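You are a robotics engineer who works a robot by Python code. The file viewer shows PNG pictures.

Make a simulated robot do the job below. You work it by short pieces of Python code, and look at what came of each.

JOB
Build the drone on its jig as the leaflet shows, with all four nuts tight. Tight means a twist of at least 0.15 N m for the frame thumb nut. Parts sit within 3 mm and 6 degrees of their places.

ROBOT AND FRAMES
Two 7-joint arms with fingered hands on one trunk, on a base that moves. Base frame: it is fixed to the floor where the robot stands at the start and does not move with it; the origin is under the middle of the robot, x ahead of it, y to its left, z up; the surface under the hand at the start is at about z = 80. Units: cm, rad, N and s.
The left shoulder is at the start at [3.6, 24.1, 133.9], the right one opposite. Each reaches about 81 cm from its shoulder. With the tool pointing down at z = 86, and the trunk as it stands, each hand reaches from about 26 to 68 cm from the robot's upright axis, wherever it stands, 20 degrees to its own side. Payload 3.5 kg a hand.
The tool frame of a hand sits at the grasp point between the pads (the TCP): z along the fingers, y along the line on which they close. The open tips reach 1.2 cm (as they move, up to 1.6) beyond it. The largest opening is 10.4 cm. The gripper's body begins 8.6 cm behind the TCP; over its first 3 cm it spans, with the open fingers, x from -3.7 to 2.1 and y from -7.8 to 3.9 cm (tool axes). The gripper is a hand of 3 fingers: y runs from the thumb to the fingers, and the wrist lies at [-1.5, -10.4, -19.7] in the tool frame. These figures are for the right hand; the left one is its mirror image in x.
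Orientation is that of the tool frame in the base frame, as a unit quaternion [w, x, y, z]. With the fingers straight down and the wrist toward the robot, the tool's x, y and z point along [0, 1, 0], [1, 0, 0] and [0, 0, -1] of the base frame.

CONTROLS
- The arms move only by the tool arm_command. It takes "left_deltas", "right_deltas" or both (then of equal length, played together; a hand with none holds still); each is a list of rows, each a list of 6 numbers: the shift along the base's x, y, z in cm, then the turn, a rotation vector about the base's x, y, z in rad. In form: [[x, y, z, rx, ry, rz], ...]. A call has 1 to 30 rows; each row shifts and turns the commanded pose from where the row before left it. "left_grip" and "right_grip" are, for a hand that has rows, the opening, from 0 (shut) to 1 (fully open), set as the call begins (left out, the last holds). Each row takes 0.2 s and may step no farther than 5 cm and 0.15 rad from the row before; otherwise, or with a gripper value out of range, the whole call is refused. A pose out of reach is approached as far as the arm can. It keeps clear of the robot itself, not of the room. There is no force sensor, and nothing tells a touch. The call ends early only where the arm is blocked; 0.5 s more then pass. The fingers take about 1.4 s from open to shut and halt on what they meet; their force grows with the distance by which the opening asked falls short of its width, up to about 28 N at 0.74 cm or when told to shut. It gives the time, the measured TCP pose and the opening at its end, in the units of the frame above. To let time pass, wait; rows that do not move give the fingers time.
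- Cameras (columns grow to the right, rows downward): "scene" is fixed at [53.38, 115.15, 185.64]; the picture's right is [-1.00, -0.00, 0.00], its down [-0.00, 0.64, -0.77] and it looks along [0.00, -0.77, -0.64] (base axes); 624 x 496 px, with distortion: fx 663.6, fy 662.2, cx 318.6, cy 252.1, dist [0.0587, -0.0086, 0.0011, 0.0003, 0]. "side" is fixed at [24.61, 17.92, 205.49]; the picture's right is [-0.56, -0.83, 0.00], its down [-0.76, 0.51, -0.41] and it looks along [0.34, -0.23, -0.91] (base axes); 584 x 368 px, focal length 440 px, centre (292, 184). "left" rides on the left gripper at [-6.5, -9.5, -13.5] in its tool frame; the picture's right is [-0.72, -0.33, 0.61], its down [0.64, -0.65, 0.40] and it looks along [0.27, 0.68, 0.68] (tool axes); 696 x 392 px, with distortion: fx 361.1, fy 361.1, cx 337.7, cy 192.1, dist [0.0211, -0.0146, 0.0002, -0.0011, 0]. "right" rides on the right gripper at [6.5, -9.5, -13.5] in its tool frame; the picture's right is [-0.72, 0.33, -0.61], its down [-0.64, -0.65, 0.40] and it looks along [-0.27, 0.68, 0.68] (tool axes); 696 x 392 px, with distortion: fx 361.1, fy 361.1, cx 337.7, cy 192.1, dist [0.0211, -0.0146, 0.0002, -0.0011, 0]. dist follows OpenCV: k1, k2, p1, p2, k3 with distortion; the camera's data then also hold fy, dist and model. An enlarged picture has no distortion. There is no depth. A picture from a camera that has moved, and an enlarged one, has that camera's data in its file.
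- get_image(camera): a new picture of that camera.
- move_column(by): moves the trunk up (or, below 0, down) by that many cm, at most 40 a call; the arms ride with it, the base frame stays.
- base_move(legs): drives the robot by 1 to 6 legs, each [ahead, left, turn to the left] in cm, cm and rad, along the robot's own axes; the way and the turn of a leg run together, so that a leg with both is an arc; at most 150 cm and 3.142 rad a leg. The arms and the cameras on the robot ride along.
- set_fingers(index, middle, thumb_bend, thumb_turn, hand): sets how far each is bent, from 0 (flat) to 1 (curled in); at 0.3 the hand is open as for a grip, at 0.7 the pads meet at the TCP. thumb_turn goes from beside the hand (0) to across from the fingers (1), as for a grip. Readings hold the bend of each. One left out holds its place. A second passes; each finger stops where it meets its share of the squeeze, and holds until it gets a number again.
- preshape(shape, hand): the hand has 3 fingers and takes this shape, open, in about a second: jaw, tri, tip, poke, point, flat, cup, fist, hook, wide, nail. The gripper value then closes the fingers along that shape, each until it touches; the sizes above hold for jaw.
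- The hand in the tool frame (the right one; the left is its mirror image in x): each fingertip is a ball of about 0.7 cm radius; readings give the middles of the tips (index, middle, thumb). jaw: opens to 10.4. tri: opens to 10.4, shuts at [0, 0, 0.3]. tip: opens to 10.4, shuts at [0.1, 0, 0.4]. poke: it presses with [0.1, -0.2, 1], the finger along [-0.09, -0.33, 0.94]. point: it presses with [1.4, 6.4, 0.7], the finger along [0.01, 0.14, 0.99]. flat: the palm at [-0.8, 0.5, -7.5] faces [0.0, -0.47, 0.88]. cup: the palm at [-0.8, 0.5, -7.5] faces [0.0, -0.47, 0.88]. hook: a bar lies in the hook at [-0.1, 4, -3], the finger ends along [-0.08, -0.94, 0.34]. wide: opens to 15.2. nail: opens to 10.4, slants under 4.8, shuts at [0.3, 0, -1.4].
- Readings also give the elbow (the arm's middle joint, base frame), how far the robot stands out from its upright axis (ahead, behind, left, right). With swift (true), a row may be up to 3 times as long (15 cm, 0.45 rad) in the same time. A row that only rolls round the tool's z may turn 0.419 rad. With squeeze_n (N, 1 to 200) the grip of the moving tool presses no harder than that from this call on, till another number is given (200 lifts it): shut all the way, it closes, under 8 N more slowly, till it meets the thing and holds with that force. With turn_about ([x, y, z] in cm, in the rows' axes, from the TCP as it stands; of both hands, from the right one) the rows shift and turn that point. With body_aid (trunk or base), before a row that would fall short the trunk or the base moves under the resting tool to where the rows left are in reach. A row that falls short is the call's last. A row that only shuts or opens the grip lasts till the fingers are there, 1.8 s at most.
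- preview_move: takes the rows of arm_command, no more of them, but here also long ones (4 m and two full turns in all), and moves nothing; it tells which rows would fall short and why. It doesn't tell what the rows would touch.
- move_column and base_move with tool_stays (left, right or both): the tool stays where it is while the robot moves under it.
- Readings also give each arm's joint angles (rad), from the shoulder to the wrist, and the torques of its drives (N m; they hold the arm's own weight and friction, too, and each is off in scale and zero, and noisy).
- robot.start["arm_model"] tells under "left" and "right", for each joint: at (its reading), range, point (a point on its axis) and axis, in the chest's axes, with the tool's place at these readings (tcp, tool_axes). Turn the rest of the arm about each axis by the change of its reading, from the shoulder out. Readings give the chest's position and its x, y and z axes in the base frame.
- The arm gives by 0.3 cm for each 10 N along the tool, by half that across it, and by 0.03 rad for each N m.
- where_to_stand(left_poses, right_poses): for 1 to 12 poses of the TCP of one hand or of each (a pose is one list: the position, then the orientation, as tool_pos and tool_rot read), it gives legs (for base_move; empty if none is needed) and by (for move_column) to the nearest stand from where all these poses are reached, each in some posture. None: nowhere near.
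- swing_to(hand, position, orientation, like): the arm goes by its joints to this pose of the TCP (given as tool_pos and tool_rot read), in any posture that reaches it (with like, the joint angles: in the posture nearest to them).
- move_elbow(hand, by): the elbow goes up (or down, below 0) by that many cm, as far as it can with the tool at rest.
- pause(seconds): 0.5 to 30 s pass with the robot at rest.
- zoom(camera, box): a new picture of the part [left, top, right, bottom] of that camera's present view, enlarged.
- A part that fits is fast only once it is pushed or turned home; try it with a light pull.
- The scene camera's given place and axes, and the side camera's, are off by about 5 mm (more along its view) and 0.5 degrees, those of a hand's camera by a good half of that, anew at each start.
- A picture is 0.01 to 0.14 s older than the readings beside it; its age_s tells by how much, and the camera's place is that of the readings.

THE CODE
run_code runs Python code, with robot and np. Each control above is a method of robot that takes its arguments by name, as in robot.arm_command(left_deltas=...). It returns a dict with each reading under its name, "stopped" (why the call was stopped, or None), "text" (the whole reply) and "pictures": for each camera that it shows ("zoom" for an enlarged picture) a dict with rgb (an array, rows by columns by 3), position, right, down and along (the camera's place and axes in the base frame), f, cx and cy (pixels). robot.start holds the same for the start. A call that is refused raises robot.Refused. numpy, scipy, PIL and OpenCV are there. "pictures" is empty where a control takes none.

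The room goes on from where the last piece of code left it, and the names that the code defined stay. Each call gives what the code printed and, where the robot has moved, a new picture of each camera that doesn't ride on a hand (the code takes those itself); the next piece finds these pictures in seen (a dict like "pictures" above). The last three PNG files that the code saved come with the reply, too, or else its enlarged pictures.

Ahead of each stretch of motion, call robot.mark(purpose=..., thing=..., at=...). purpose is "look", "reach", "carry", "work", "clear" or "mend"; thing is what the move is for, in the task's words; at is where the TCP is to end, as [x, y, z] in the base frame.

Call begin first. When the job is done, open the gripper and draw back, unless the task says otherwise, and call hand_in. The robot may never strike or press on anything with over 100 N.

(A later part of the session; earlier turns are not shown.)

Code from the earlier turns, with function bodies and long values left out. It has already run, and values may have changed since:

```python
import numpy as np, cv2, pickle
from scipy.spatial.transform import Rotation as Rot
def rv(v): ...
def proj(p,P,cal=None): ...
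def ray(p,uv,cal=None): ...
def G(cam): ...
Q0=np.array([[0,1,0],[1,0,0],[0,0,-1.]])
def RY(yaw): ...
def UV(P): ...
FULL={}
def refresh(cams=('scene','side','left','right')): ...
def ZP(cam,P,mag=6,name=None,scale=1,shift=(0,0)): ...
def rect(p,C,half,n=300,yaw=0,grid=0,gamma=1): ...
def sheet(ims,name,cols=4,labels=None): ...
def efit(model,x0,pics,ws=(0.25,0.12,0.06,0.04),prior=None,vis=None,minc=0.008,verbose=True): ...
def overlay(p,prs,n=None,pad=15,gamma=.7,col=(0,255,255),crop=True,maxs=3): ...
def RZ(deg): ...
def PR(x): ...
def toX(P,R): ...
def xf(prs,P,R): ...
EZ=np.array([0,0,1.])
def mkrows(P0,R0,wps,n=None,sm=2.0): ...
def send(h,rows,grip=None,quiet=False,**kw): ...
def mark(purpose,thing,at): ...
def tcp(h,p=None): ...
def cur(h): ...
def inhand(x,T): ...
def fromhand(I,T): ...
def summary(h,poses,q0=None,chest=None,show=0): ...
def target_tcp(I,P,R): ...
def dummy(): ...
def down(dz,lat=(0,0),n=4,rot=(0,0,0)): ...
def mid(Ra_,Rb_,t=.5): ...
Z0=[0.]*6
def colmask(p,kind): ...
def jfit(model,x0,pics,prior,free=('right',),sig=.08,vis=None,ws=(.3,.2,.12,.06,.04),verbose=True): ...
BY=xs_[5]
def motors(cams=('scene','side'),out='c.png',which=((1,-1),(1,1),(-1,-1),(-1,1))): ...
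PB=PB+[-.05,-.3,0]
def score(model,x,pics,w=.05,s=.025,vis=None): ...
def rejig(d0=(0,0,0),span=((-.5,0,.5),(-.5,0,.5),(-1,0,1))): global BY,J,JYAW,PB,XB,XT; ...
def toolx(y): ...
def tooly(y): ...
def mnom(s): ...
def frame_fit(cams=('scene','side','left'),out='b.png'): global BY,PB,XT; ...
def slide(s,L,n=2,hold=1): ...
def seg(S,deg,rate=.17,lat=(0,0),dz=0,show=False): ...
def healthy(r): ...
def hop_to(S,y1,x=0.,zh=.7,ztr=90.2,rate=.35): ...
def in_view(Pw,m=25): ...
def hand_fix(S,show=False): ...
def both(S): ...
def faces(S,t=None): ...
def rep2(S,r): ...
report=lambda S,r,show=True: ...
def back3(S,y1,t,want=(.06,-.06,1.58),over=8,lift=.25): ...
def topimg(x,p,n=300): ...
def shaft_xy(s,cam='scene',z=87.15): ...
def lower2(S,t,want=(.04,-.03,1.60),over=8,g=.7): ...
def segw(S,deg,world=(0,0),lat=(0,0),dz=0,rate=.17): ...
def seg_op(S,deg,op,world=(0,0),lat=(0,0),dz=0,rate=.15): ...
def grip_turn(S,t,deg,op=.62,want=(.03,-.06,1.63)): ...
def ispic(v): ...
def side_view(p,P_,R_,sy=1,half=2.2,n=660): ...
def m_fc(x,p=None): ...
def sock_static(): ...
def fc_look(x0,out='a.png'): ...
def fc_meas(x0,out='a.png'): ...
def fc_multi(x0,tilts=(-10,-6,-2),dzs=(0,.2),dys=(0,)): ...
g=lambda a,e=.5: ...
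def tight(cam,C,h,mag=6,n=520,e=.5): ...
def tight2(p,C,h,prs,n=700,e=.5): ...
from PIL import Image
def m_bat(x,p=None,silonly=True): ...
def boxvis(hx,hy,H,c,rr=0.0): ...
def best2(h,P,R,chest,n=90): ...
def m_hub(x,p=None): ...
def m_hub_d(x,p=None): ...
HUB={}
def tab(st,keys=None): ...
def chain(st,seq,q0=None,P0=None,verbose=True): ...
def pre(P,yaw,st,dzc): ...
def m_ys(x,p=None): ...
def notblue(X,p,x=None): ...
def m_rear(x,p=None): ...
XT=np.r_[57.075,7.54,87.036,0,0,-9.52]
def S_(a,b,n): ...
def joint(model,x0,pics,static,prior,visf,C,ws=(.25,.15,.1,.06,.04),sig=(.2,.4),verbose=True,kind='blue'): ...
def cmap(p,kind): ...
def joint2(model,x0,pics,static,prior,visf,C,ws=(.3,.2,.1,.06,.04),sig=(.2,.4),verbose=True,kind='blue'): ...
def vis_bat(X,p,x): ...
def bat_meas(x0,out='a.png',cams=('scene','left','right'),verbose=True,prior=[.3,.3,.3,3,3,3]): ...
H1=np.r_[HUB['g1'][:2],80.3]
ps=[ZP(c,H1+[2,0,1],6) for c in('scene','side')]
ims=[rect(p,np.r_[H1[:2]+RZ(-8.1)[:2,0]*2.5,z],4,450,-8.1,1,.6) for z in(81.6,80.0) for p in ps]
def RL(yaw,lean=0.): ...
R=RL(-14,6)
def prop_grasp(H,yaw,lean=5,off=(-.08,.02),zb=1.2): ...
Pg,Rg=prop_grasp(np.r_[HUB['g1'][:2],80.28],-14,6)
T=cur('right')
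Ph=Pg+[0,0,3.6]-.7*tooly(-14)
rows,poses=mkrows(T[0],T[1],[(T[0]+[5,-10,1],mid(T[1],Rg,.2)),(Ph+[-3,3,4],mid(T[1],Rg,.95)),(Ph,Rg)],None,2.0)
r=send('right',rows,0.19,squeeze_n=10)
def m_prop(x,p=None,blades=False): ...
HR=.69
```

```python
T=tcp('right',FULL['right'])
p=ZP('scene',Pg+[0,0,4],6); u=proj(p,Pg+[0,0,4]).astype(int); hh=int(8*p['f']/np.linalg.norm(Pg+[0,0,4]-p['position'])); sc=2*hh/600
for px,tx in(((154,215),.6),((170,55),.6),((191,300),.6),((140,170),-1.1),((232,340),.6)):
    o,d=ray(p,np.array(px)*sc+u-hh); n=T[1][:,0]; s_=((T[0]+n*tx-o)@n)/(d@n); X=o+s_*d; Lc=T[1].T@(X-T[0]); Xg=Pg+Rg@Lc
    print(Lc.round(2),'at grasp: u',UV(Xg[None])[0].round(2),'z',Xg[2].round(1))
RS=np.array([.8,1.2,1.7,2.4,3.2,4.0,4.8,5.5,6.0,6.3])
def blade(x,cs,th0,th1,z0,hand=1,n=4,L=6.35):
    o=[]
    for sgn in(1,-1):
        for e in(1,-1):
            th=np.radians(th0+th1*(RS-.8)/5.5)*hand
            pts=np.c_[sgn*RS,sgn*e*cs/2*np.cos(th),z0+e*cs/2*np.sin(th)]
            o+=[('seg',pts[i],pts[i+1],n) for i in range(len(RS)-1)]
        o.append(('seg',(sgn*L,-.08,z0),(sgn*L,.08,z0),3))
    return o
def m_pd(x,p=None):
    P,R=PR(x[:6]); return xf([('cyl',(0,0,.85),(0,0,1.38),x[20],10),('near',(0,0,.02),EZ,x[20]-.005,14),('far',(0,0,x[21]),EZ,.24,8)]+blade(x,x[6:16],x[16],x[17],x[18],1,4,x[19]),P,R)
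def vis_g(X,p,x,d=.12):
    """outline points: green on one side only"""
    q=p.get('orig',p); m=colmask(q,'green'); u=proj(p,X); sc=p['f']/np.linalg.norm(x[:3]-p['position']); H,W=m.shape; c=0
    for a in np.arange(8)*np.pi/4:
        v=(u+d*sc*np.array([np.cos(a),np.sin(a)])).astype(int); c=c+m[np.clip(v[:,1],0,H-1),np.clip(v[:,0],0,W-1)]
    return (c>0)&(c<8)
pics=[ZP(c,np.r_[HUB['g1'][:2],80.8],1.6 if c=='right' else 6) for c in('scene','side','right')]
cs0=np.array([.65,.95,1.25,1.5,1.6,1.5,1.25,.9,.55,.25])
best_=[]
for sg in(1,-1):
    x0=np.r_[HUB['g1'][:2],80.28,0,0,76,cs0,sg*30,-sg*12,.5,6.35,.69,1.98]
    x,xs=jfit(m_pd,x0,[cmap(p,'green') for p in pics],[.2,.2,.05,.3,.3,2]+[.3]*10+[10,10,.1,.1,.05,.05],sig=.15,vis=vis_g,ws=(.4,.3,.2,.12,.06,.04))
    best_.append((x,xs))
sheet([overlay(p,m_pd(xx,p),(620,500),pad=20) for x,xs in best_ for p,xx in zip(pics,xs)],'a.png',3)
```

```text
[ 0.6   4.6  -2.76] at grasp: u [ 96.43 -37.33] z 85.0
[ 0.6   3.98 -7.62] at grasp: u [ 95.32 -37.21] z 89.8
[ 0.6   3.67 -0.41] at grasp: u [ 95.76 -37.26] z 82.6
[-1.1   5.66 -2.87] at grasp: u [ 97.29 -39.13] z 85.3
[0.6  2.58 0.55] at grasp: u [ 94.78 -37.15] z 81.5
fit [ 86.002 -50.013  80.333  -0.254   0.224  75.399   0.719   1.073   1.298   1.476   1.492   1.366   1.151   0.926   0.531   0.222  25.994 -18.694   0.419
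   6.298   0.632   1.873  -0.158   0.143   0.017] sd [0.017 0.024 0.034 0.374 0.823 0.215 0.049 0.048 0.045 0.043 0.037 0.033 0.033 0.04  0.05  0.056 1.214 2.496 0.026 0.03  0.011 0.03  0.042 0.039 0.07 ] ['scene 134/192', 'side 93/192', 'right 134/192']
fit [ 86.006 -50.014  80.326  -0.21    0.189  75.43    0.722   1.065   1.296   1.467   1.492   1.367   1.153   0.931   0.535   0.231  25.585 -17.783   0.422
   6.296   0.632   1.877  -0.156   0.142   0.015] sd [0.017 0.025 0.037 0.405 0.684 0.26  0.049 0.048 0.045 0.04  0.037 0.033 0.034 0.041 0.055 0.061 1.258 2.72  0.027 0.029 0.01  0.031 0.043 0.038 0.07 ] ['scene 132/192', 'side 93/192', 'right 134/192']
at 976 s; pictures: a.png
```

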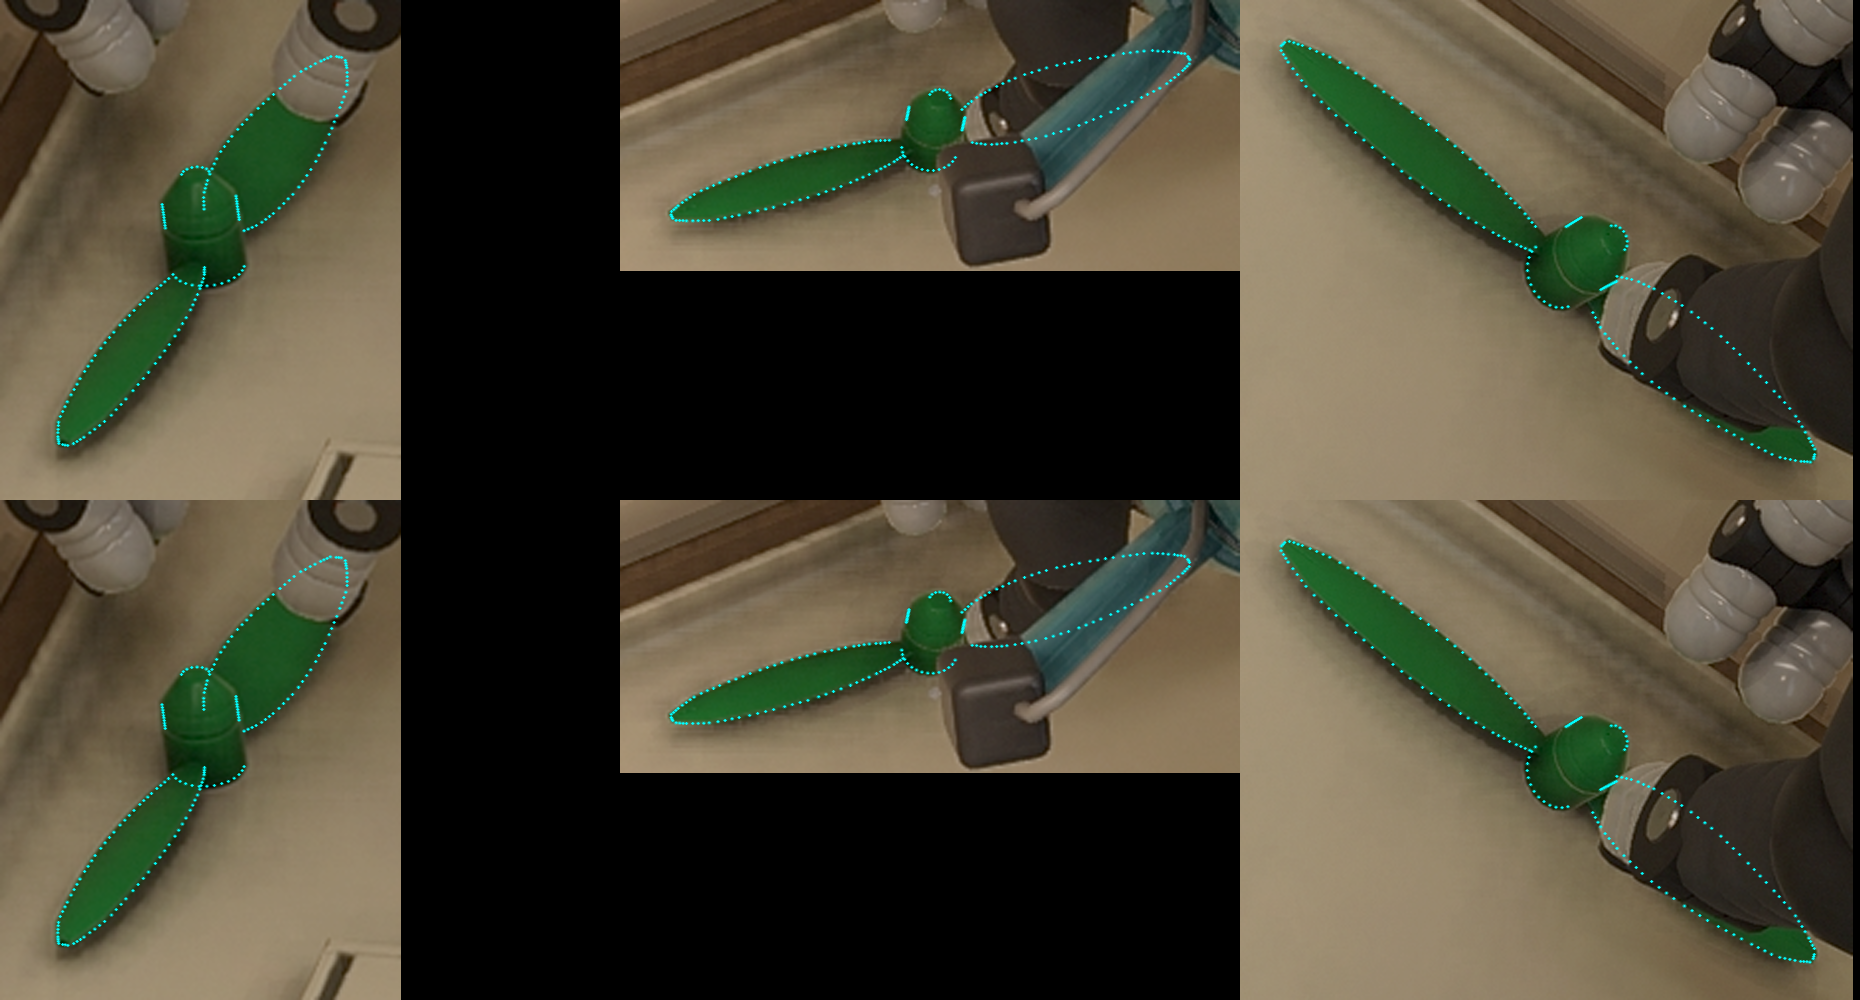

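```python
x,xs=best_[0]; PD=dict(cs=x[6:16].copy(),th0=26.,th1=-18.5,z0=.45,L=6.3,r=.645,H=1.92)
def m_prop(x,p=None):
    P,R=PR(x[:6]); return xf([('cyl',(0,0,.85),(0,0,1.38),PD['r'],10),('near',(0,0,.02),EZ,PD['r']-.005,14),('far',(0,0,PD['H']),EZ,.24,8)]+blade(x,PD['cs'],PD['th0'],PD['th1'],PD['z0'],m_prop.hand,4,PD['L']),P,R)
m_prop.hand=1
xr=xs[-1][:6].copy(); xr[2]=80.3; print(xr)
Pg,Rg=prop_grasp(xr[:3],-14.6,6.5,(-.08,.18),1.17); print(Pg,T[0])
d=Pg-T[0]; rot=Rot.from_matrix(Rg@T[1].T).as_rotvec()
r=down(-d[2]-.1,d[:2],5,rot); print(r['right_fingertips'])
def prop_tray(x0,col,cams=('scene','right'),out='a.png',prior=(.2,.2,.1,1,1,3),rmag=1.6):
    refresh(cams); T=tcp('right',FULL['right']); pics=[ZP(c,x0[:3]+[0,0,.5],rmag if c=='right' else 6) for c in cams]
    x,xs=jfit(m_prop,x0,[cmap(p,col) for p in pics],list(prior),sig=.2,vis=vis_g if col=='green' else vis_w,ws=(.35,.2,.12,.06,.04))
    P_,R_=PR(xs[-1]); I=inhand(xs[-1],T); print('hub at 1.2 in tool',(T[1].T@(P_+R_@[0,0,1.2]-T[0])).round(2),'bottom',I[0].round(2),'axis',I[1][:,2].round(3),'blade',I[1][:,0].round(3),'tcp',T[0].round(2))
    if out: sheet([overlay(p,m_prop(xx,p),(800,700),pad=40) for p,xx in zip(pics,xs)],out,3)
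    return x,xs,T,I
x,xs,T,I=prop_tray(x[:6],'green')
```

```text
[ 85.845 -49.87   80.3    -0.254   0.224  75.399]
[ 85.653 -49.737  81.797] [ 85.201 -49.702  85.054]
r t=977.0 [ 85.68 -50.    82.19] tilt/yaw [ -1.91  -6.54 -14.81] w 2.01 q [ 1.63  1.46 -2.03  1.01  1.45 -0.36  0.57] elb [ 48. -45. 113.] clr 14 
[[0.59, 1.71, 0.43], [-1.08, 1.78, 0.36], [-0.02, -1.84, 0.33]]
fit [ 85.982 -49.969  80.32   -0.438   0.154  75.209   0.018   0.083  -0.01 ] sd [0.043 0.206 0.131 0.244 0.341 0.219 0.048 0.205 0.134] ['scene 113/192', 'right 105/192']
hub at 1.2 in tool [0.15 0.11 0.61] bottom [ 0.14 -0.03  1.8 ] axis [ 0.004  0.117 -0.993] blade [1.    0.001 0.004] tcp [ 85.79 -49.97  82.1 ]
at 977 s; pictures: scene, side
```

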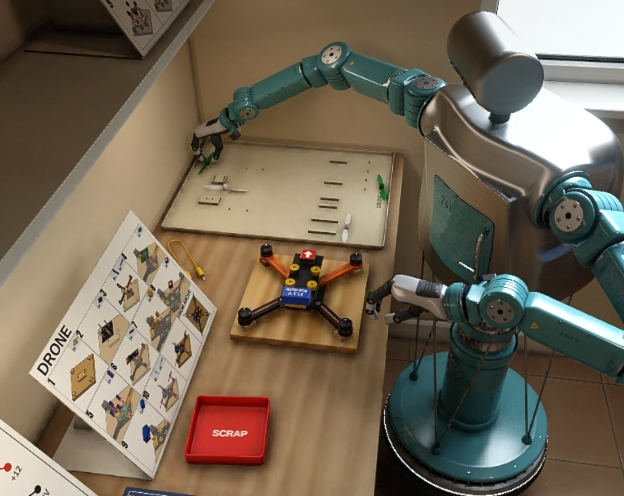

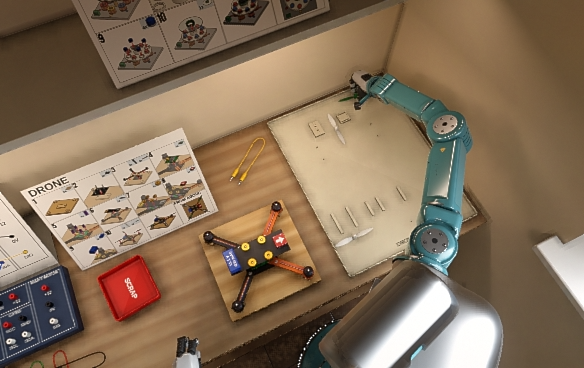

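```python
lat=.16*toolx(-14.6)
r=down(.27,lat[:2],2)
x,xs,T,I=prop_tray(x[:6],'green')
```

```text
r t=977.8 [ 85.75 -49.82  81.99] tilt/yaw [ -1.96  -6.29 -14.81] w 2.01 q [ 1.62  1.45 -2.04  1.01  1.44 -0.35  0.59] elb [ 48. -44. 113.] clr 15 
fit [ 85.969 -49.977  80.329  -0.506   0.218  75.1    -0.112   0.094  -0.024] sd [0.044 0.206 0.131 0.259 0.343 0.235 0.049 0.206 0.135] ['scene 112/192', 'right 97/192']
hub at 1.2 in tool [-0.07  0.14  0.32] bottom [-0.07 -0.    1.51] axis [ 0.004  0.118 -0.993] blade [1.    0.003 0.004] tcp [ 85.71 -49.76  81.8 ]
at 978 s; pictures: scene, side
```

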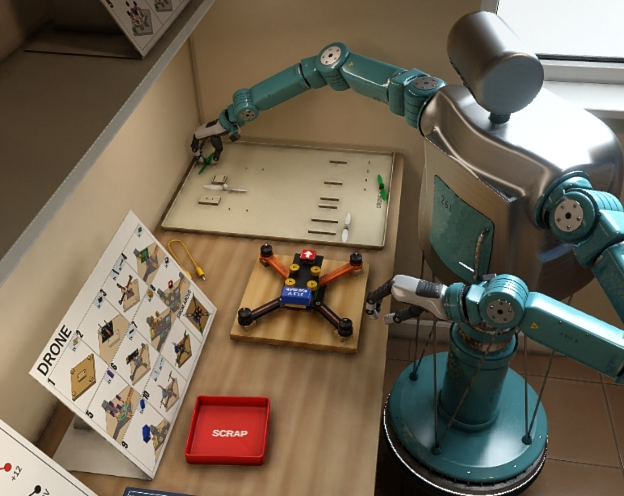

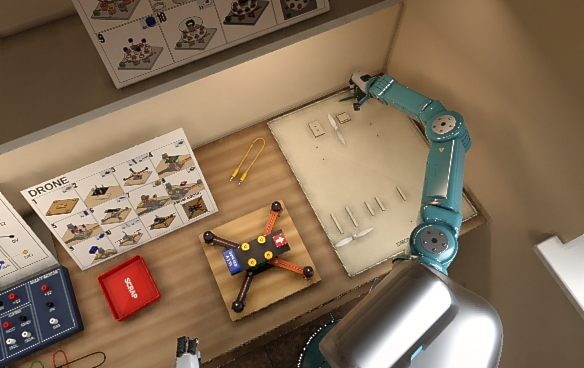

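```python
r=send('right',[Z0]*4,0.0,squeeze_n=10); print(r['right_fingertips'],r['right_width'])
x,xs,T,I=prop_tray(x[:6],'green',prior=(.2,.2,.1,3,3,5)); dummy()
```

```text
r t=979.3 [ 85.75 -49.81  82.02] tilt/yaw [ -1.82  -6.47 -14.81] w 0.67 q [ 1.62  1.45 -2.04  1.01  1.44 -0.35  0.59] elb [ 48. -44. 113.] clr 15 
[[0.66, 1.07, 0.45], [-1.05, 0.92, 0.29], [-0.06, -0.98, 0.35]] 0.67
fit [ 86.015 -50.001  80.337   2.488   0.941  74.666  -0.138   0.076  -0.029] sd [0.043 0.205 0.13  0.272 0.367 0.213 0.051 0.203 0.132] ['scene 88/192', 'right 115/192']
hub at 1.2 in tool [-0.17  0.19  0.36] bottom [-0.12  0.02  1.54] axis [-0.043  0.143 -0.989] blade [ 0.999  0.017 -0.041] tcp [ 85.72 -49.75  81.84]
at 979 s; pictures: scene, side, z.png
```

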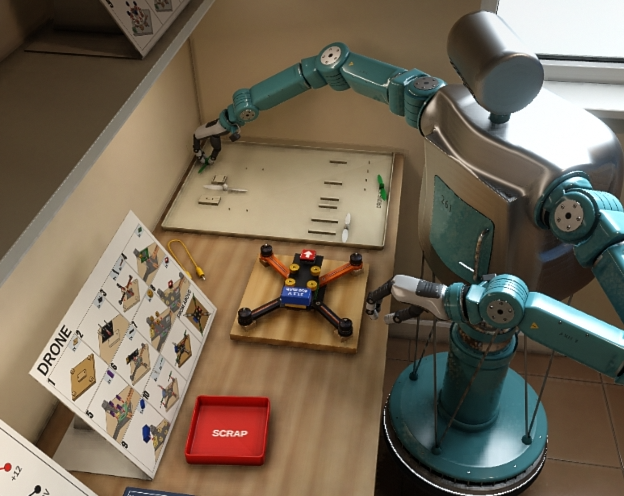

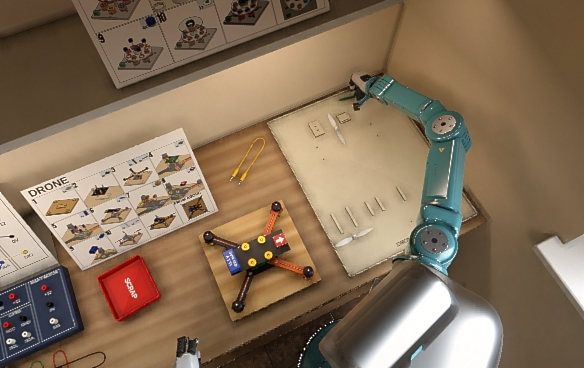

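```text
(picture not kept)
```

View /workdir/runs/start0/a.png

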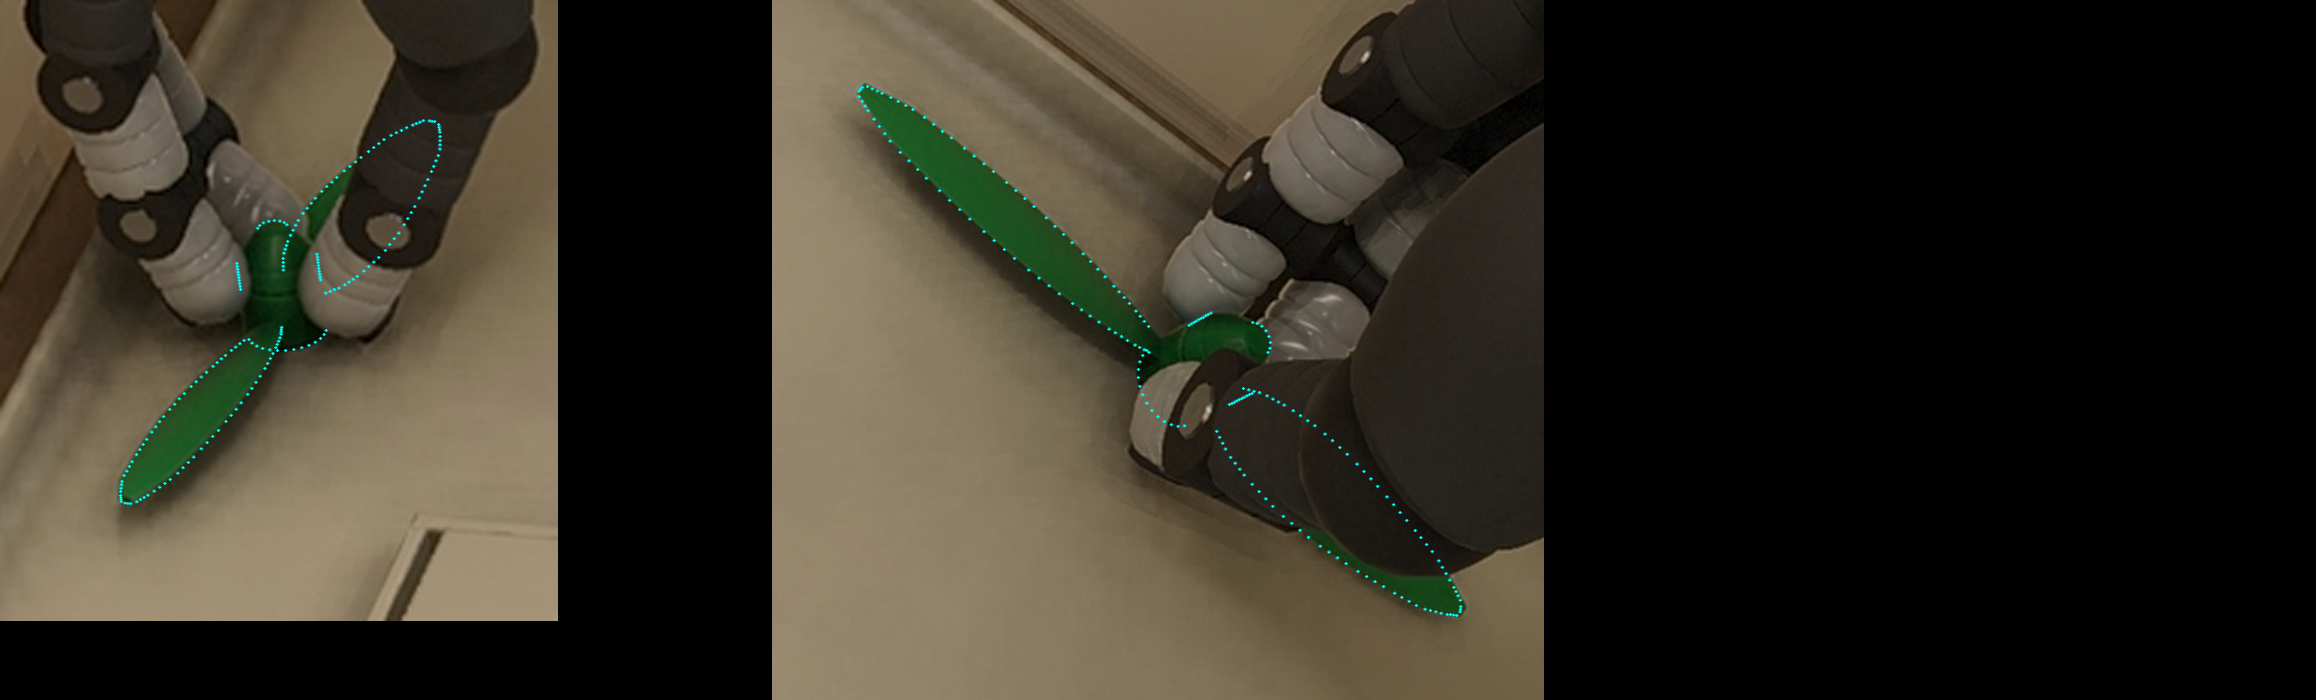

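```python
mark('carry','green propeller',[65.8,-4.6,87.7])
r=send('right',[[0,0,.35,0,0,0],[0,0,.6,0,0,0],[-.05,0,.9,0,0,0],[-.4,.1,1.3,0,0,0],[-.5,.1,.9,0,0,0]]); print(r['right_fingertips'],r['right_width'])
T=cur('right'); x,xs,T,I=prop_tray(fromhand(I,T),'green',prior=(.3,.3,.3,5,5,6),cams=('scene','side','right'))
```

```text
r t=980.8 [ 84.8  -49.55  85.87] tilt/yaw [ -1.82  -6.47 -14.81] w 0.73 q [ 1.72  1.56 -1.94  1.15  1.3  -0.51  0.61] elb [ 46. -46. 114.] clr 13 
[[0.66, 1.07, 0.45], [-1.13, 0.95, 0.42], [-0.06, -0.98, 0.35]] 0.73
fit [ 85.119 -49.926  84.254   3.361   1.778  76.423   0.001   0.136  -0.022] sd [0.019 0.035 0.033 0.227 0.32  0.185 0.035 0.039 0.05 ] ['scene 82/192', 'side 78/192', 'right 105/192']
hub at 1.2 in tool [-0.17  0.17  0.31] bottom [-0.1  -0.03  1.5 ] axis [-0.052  0.16  -0.986] blade [ 0.998 -0.012 -0.054] tcp [ 85.01 -49.65  85.72]
at 981 s; pictures: scene, side
```

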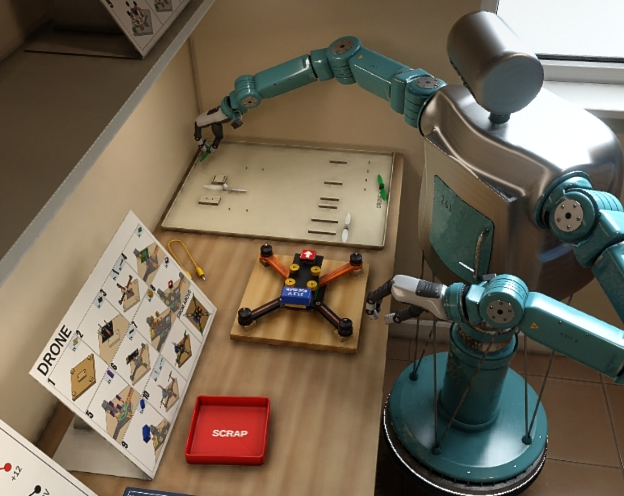

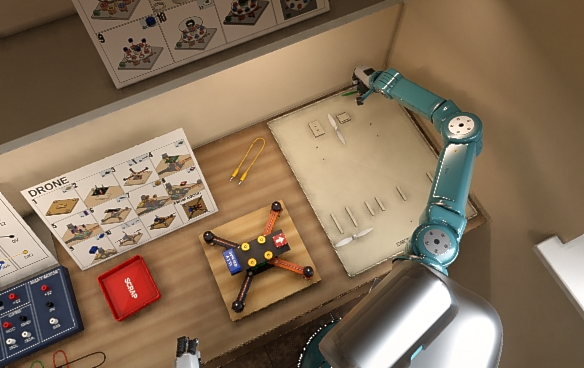

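View /workdir/runs/start0/a.png

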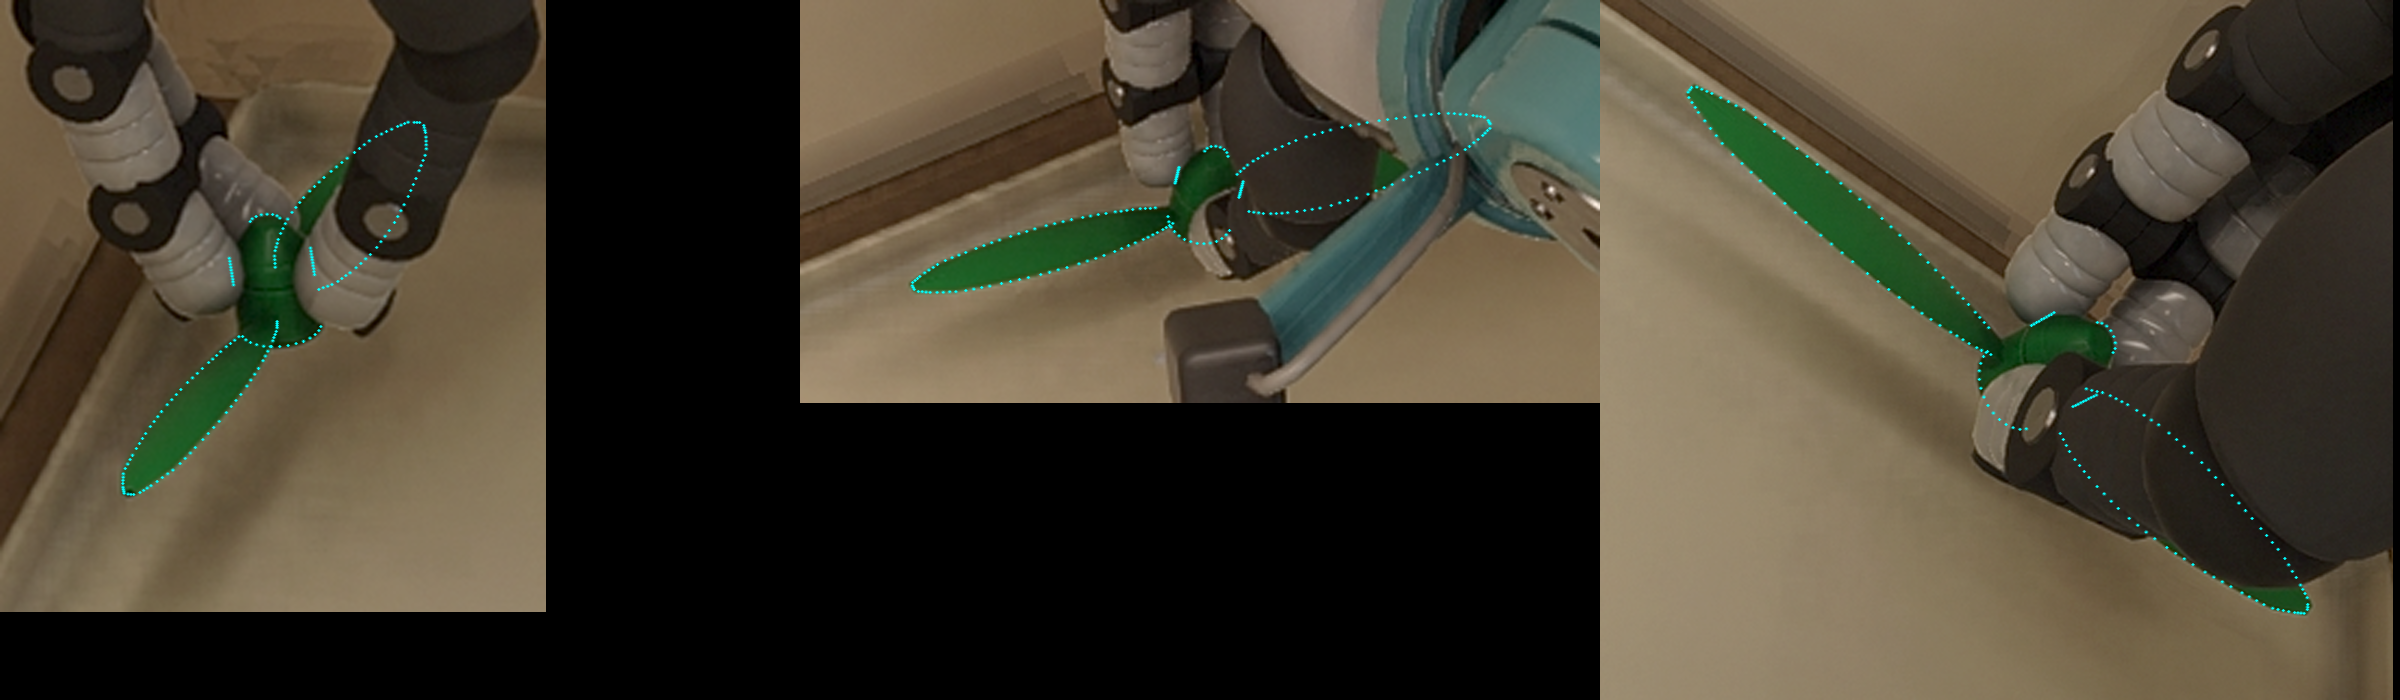

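```python
IP=I
rejig(span=((0,),(0,),(0,))); frame_fit(('scene','side'),out=None); print(PB,BY,XT)
MO=motors(out=None); print(MO)
Ss=((1,-1),(1,1),(-1,-1),(-1,1))
sheet([tight(c,mnom(s)+[0,0,2.9],2.2,6,450,.55) for c in('scene','side') for s in Ss],'a.png',4)
```

```text
[(165, array([56.98,  7.54, -9.08]))]
jig moved in all [-0.6  -0.55] -0.68
[(89, array([57.02,  7.54, -9.18])), (89, array([57.02,  7.54, -9.16])), (90, array([57.02,  7.54, -9.15]))]
plate vs jig [ 0.01  0.    0.02  0.    0.   -0.12]
[57.024  7.544 83.46 ] -9.154965905446158 [57.081  7.441 87.036  0.     0.    -9.062]
(1, -1) [65.86 -4.6  84.36] vs jig: ccw 0.03 radial 0.02 | vs plate: ccw 0.05 radial 0.02 91
(1, 1) [69.16 16.37 84.36] vs jig: ccw 0.01 radial 0.02 | vs plate: ccw 0.04 radial 0.01 90
(-1, -1) [44.95 -1.3  84.35] vs jig: ccw 0.07 radial -0.04 | vs plate: ccw 0.10 radial -0.03 89
(-1, 1) [48.07 19.55 84.33] vs jig: ccw 0.18 radial -0.03 | vs plate: ccw 0.23 radial -0.03 90
Traceback (most recent call last):
  File "code494", line 3, in <module>
    MO=motors(out=None); print(MO)
ValueError: unknown file extension:
at 981 s; pictures: 6240_zoom.png, 6241_zoom.png, 6242_zoom.png
```

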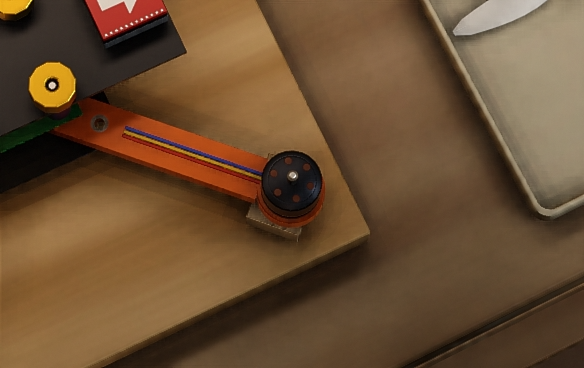

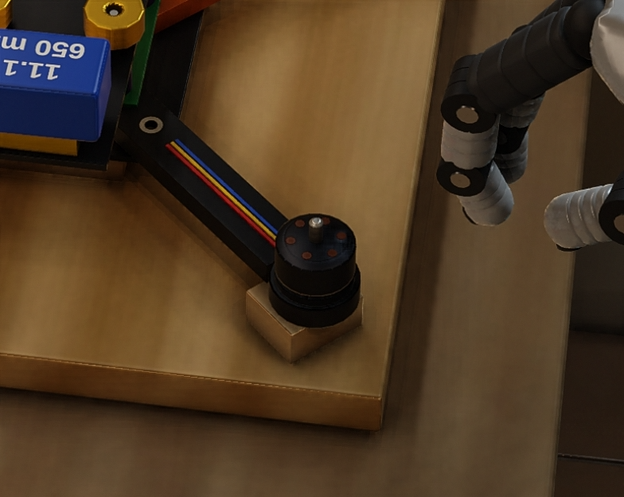

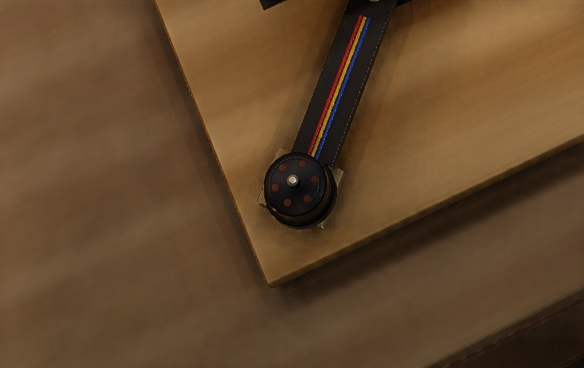

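```python
XT=np.r_[57.075,7.54,87.036,0,0,-9.3]
Ss=((1,-1),(1,1),(-1,-1),(-1,1)); MC={(1,-1):np.array([65.86,-4.6,86.08]),(1,1):np.array([69.16,16.37,86.08]),(-1,-1):np.array([44.95,-1.3,86.08]),(-1,1):np.array([48.07,19.55,86.08])}
refresh(('scene','side','left'))
ims=[tight(c,MC[s]+[0,0,.3],2.2,6,450,.55) for c in('scene','side') for s in Ss]
for s in Ss:
    try: ims.append(tight('left',MC[s]+[0,0,.3],2.2,6,450,.55))
    except Exception as e: print(s,e)
sheet(ims,'a.png',4); Image.fromarray(G('left')['rgb']).save('b.png')
```

```text
(-1, -1) OpenCV(4.12.0) /io/opencv/modules/imgproc/src/resize.cpp:4208: error: (-215:Assertion failed) !ssize.empty() in function 'resize'
at 981 s; pictures: a.png, b.png
```

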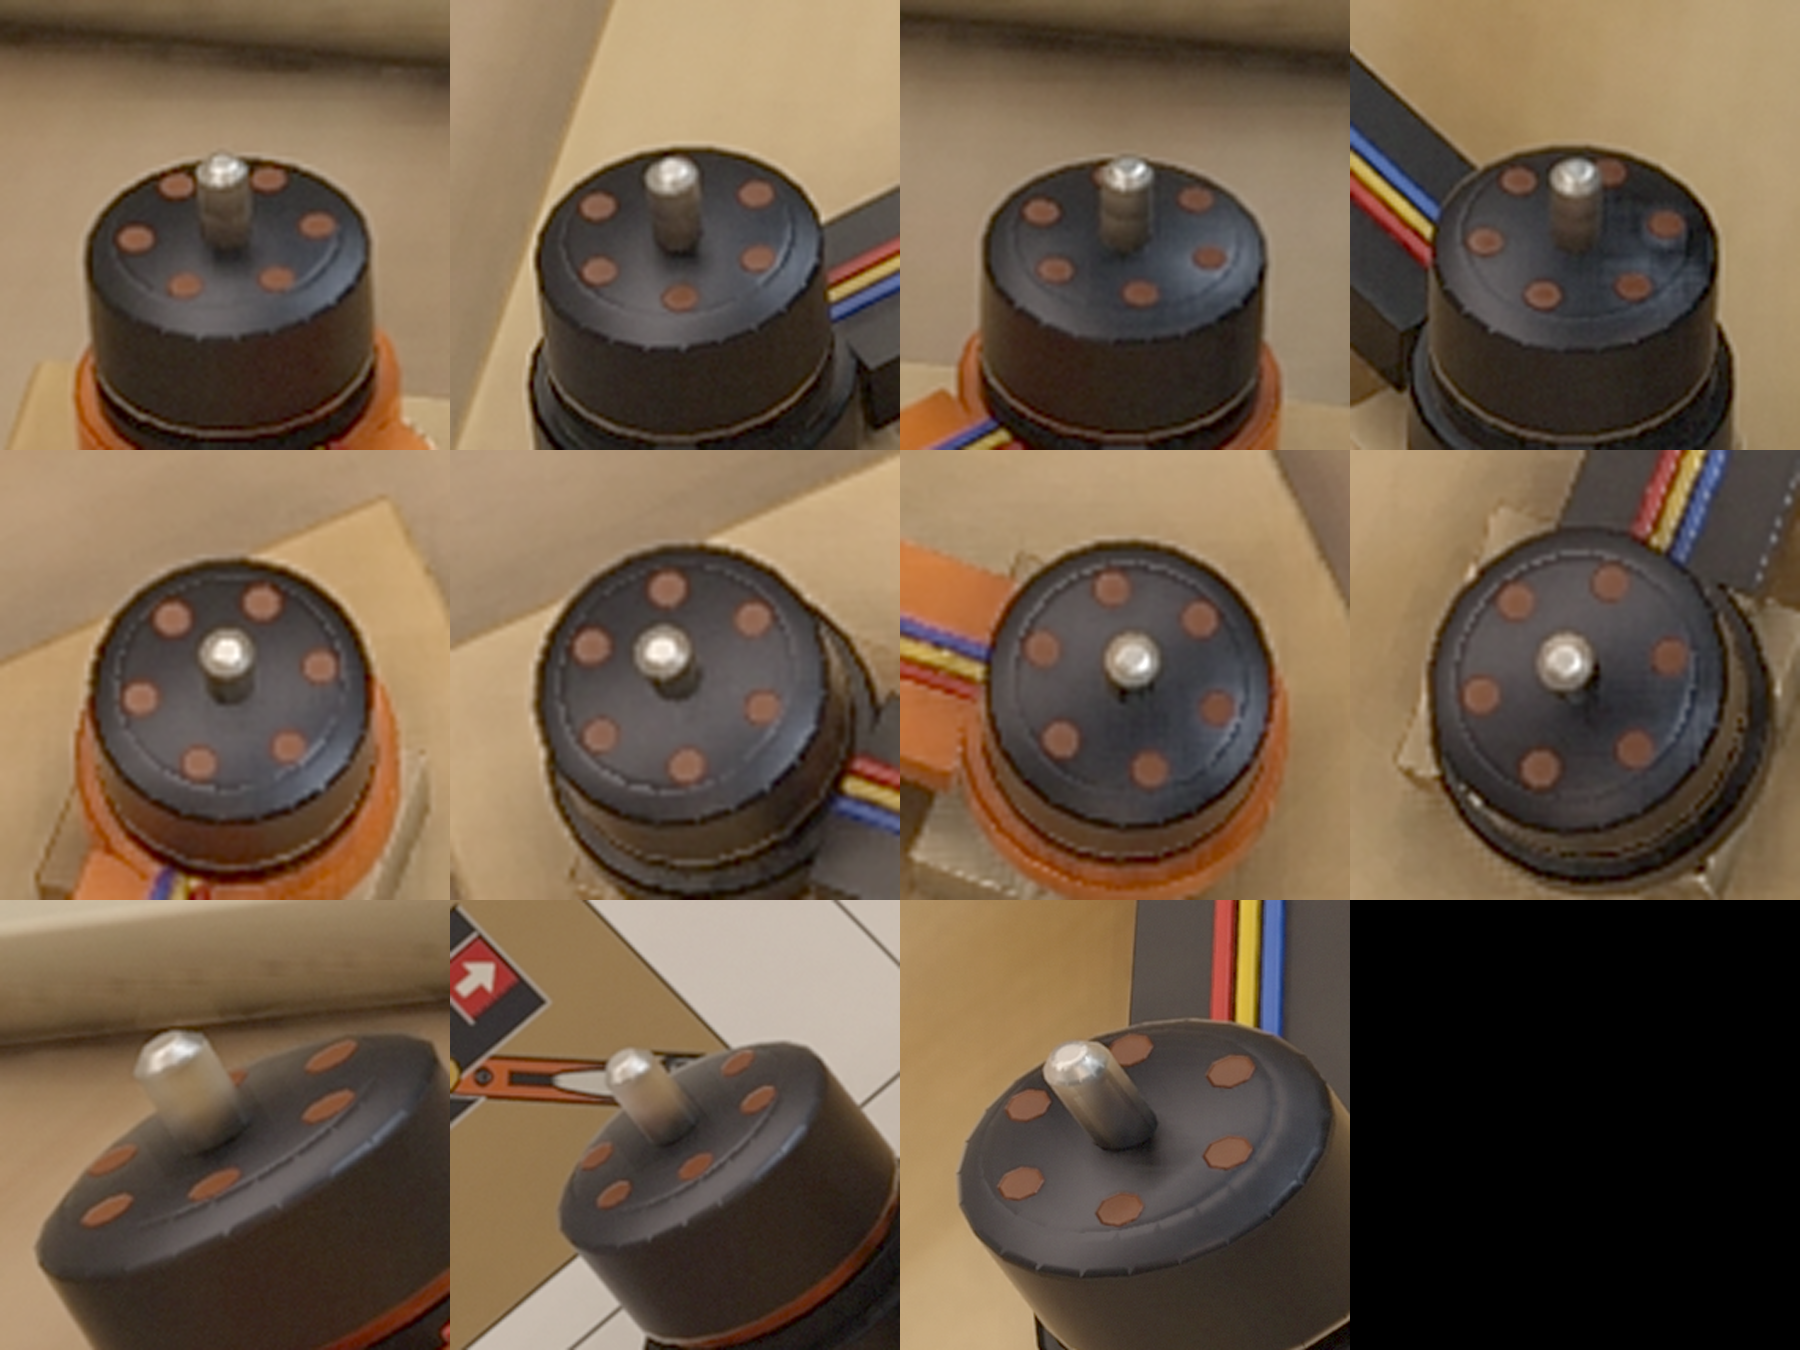

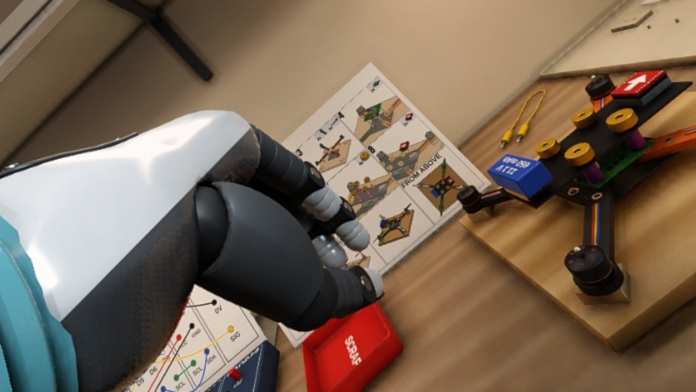

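```python
MD=dict(rd=.9,ra=.165,hs=.9,zb=-.2)
def m_mot(x,p=None,shaft=True):
    P,R=PR(x[:6]); d=MD if len(x)==6 else dict(rd=x[6],ra=x[7],hs=x[8],zb=x[9])
    o=[('circ',(d['rd']*np.cos(a),d['rd']*np.sin(a),0),EZ,d['ra'],10) for a in np.arange(6)*np.pi/3]
    o+=[('cyl',(0,0,-1.2),(0,0,-.3),1.39,6),('far',(0,0,d['zb']),EZ,1.39,14)]
    if shaft: o+=[('cyl',(0,0,.1),(0,0,d['hs']-.15),.25,5),('far',(0,0,d['hs']),EZ,.14,6)]
    return xf(o,P,R)
MX={}; ims=[]
for s in Ss:
    a0=np.degrees(np.arctan2(*(MC[s]-PB)[[1,0]])); pics=[ZP(c,MC[s],6) for c in('scene','side')]; cand=[]
    for da in(0,30):
        x=efit(m_mot,np.r_[MC[s][:2],86.25,0,0,a0+da,.9,.165,.9,-.2],pics,ws=(.15,.1,.06,.04),prior=[.1,.1,.2,0,0,3,.05,.02,.1,.1],verbose=False); cand.append((score(m_mot,x,pics,.05,.02),x))
    x=max(cand,key=lambda c:c[0])[1]; print(s,round(a0,1),[round(c[0]) for c in cand],x.round(3)); MX[s]=x[:6]; ims+=[overlay(p,m_mot(x,p),(450,450),pad=15,maxs=8) for p in pics]
sheet(ims,'a.png',4)
```

```text
(1, -1) -54.0 [156, 101] [ 65.856  -4.601  86.307   0.      0.    -53.642   0.882   0.148   0.818  -0.234]
(1, 1) 36.0 [152, 87] [69.152 16.367 86.316  0.     0.    36.289  0.885  0.145  0.869 -0.237]
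(-1, -1) -143.8 [154, 92] [  44.949   -1.322   86.288    0.       0.    -143.403    0.88     0.15     0.835   -0.234]
(-1, 1) 126.7 [150, 101] [ 48.072  19.55   86.301   0.      0.    127.106   0.883   0.151   0.872  -0.247]
at 981 s; pictures: a.png
```

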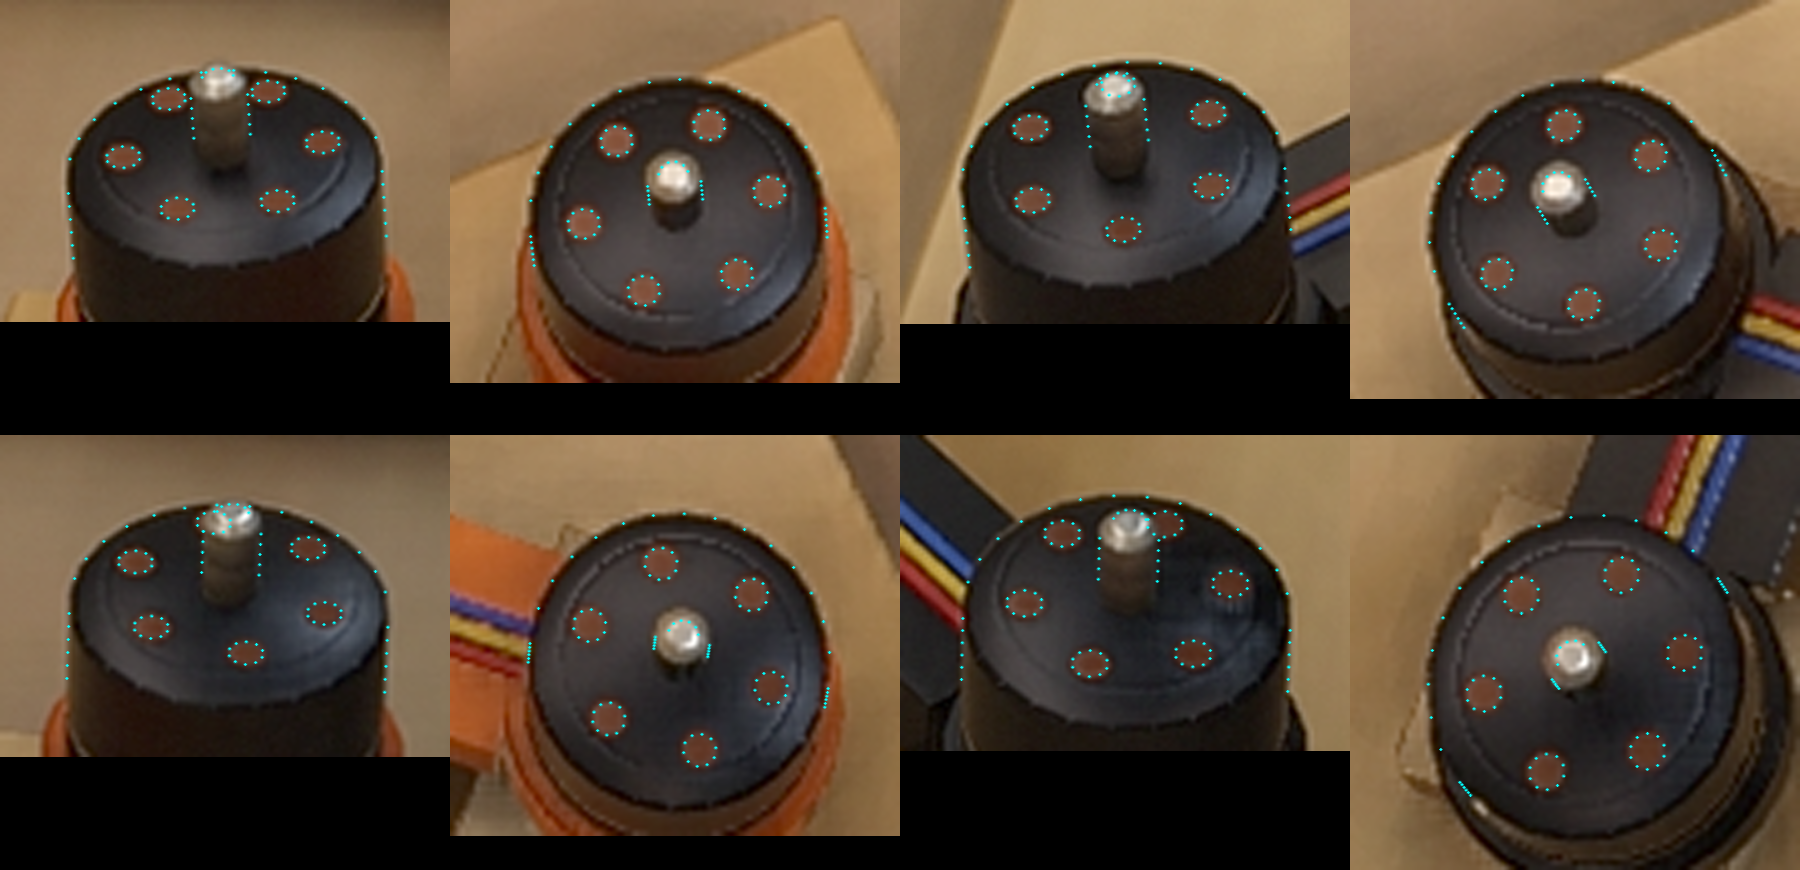

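```python
MD=dict(rd=.882,ra=.15,hs=.86,zb=-.237)
for s in Ss: MX[s][2]=86.30
s_=(1,-1); PY={(1,-1):126.2,(-1,1):126.6,(1,1):216.1,(-1,-1):36.2}
Ph,Rh=target_tcp(IP,MX[s_][:3]+[0,0,1.9],RZ(PY[s_])); T=cur('right'); print(Ph,toX(Ph,Rh@Q0.T)[3:])
rows,poses=mkrows(T[0],T[1],[(T[0]+[-4,4,5],mid(T[1],Rh,.1)),(Ph+[2,-4.5,3],mid(T[1],Rh,.95)),(Ph,Rh,2.5)],None,2.0); s=summary('right',poses); print(len(rows))
t=robot.preview_move(right_deltas=rows)['text']; print(t[:200])
assert t.startswith('every')
r=send('right',rows); print(r['right_fingertips'])
refresh(('scene','side','left','right')); C=MX[s_][:3]+[0,0,1.5]
sheet([tight('scene',C,4,6,600,.6),tight('side',C,4,6,600,.6),tight('left',C,4,6,600,.6),tight('right',C,4,2,600,.6)],'a.png',2)
```

```text
[65.578 -4.575 89.674] [ 2.881 -9.244 35.286]
minElbZ 114 roomElb 8.7 roomWr 15.0 chest 22.1 jm [1.1 0.8 0.6 0.2 1.6 1.  1.7] err 0.000 maxstep 0.18 end [ 1.74  1.27 -1.87  2.35  0.54 -1.04  1.28] [ 53. -40. 114.]
16
every row is in reach
right fingertips at the last pose, as now bent (base frame): [[66.0, -3.3, 89.5], [66.9, -4.8, 89.5], [64.7, -5.0, 89.3]]
r t=984.4 [65.34 -4.57 89.75] tilt/yaw [ 2.93 -9.28 35.02] w 0.59 q [ 1.75  1.26 -1.88  2.36  0.54 -1.05  1.29] elb [ 53. -40. 114.] clr 20 
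[[0.66, 1.07, 0.45], [-1.1, 0.88, 0.31], [-0.06, -0.98, 0.35]]
at 984 s; pictures: scene, side, a.png
```

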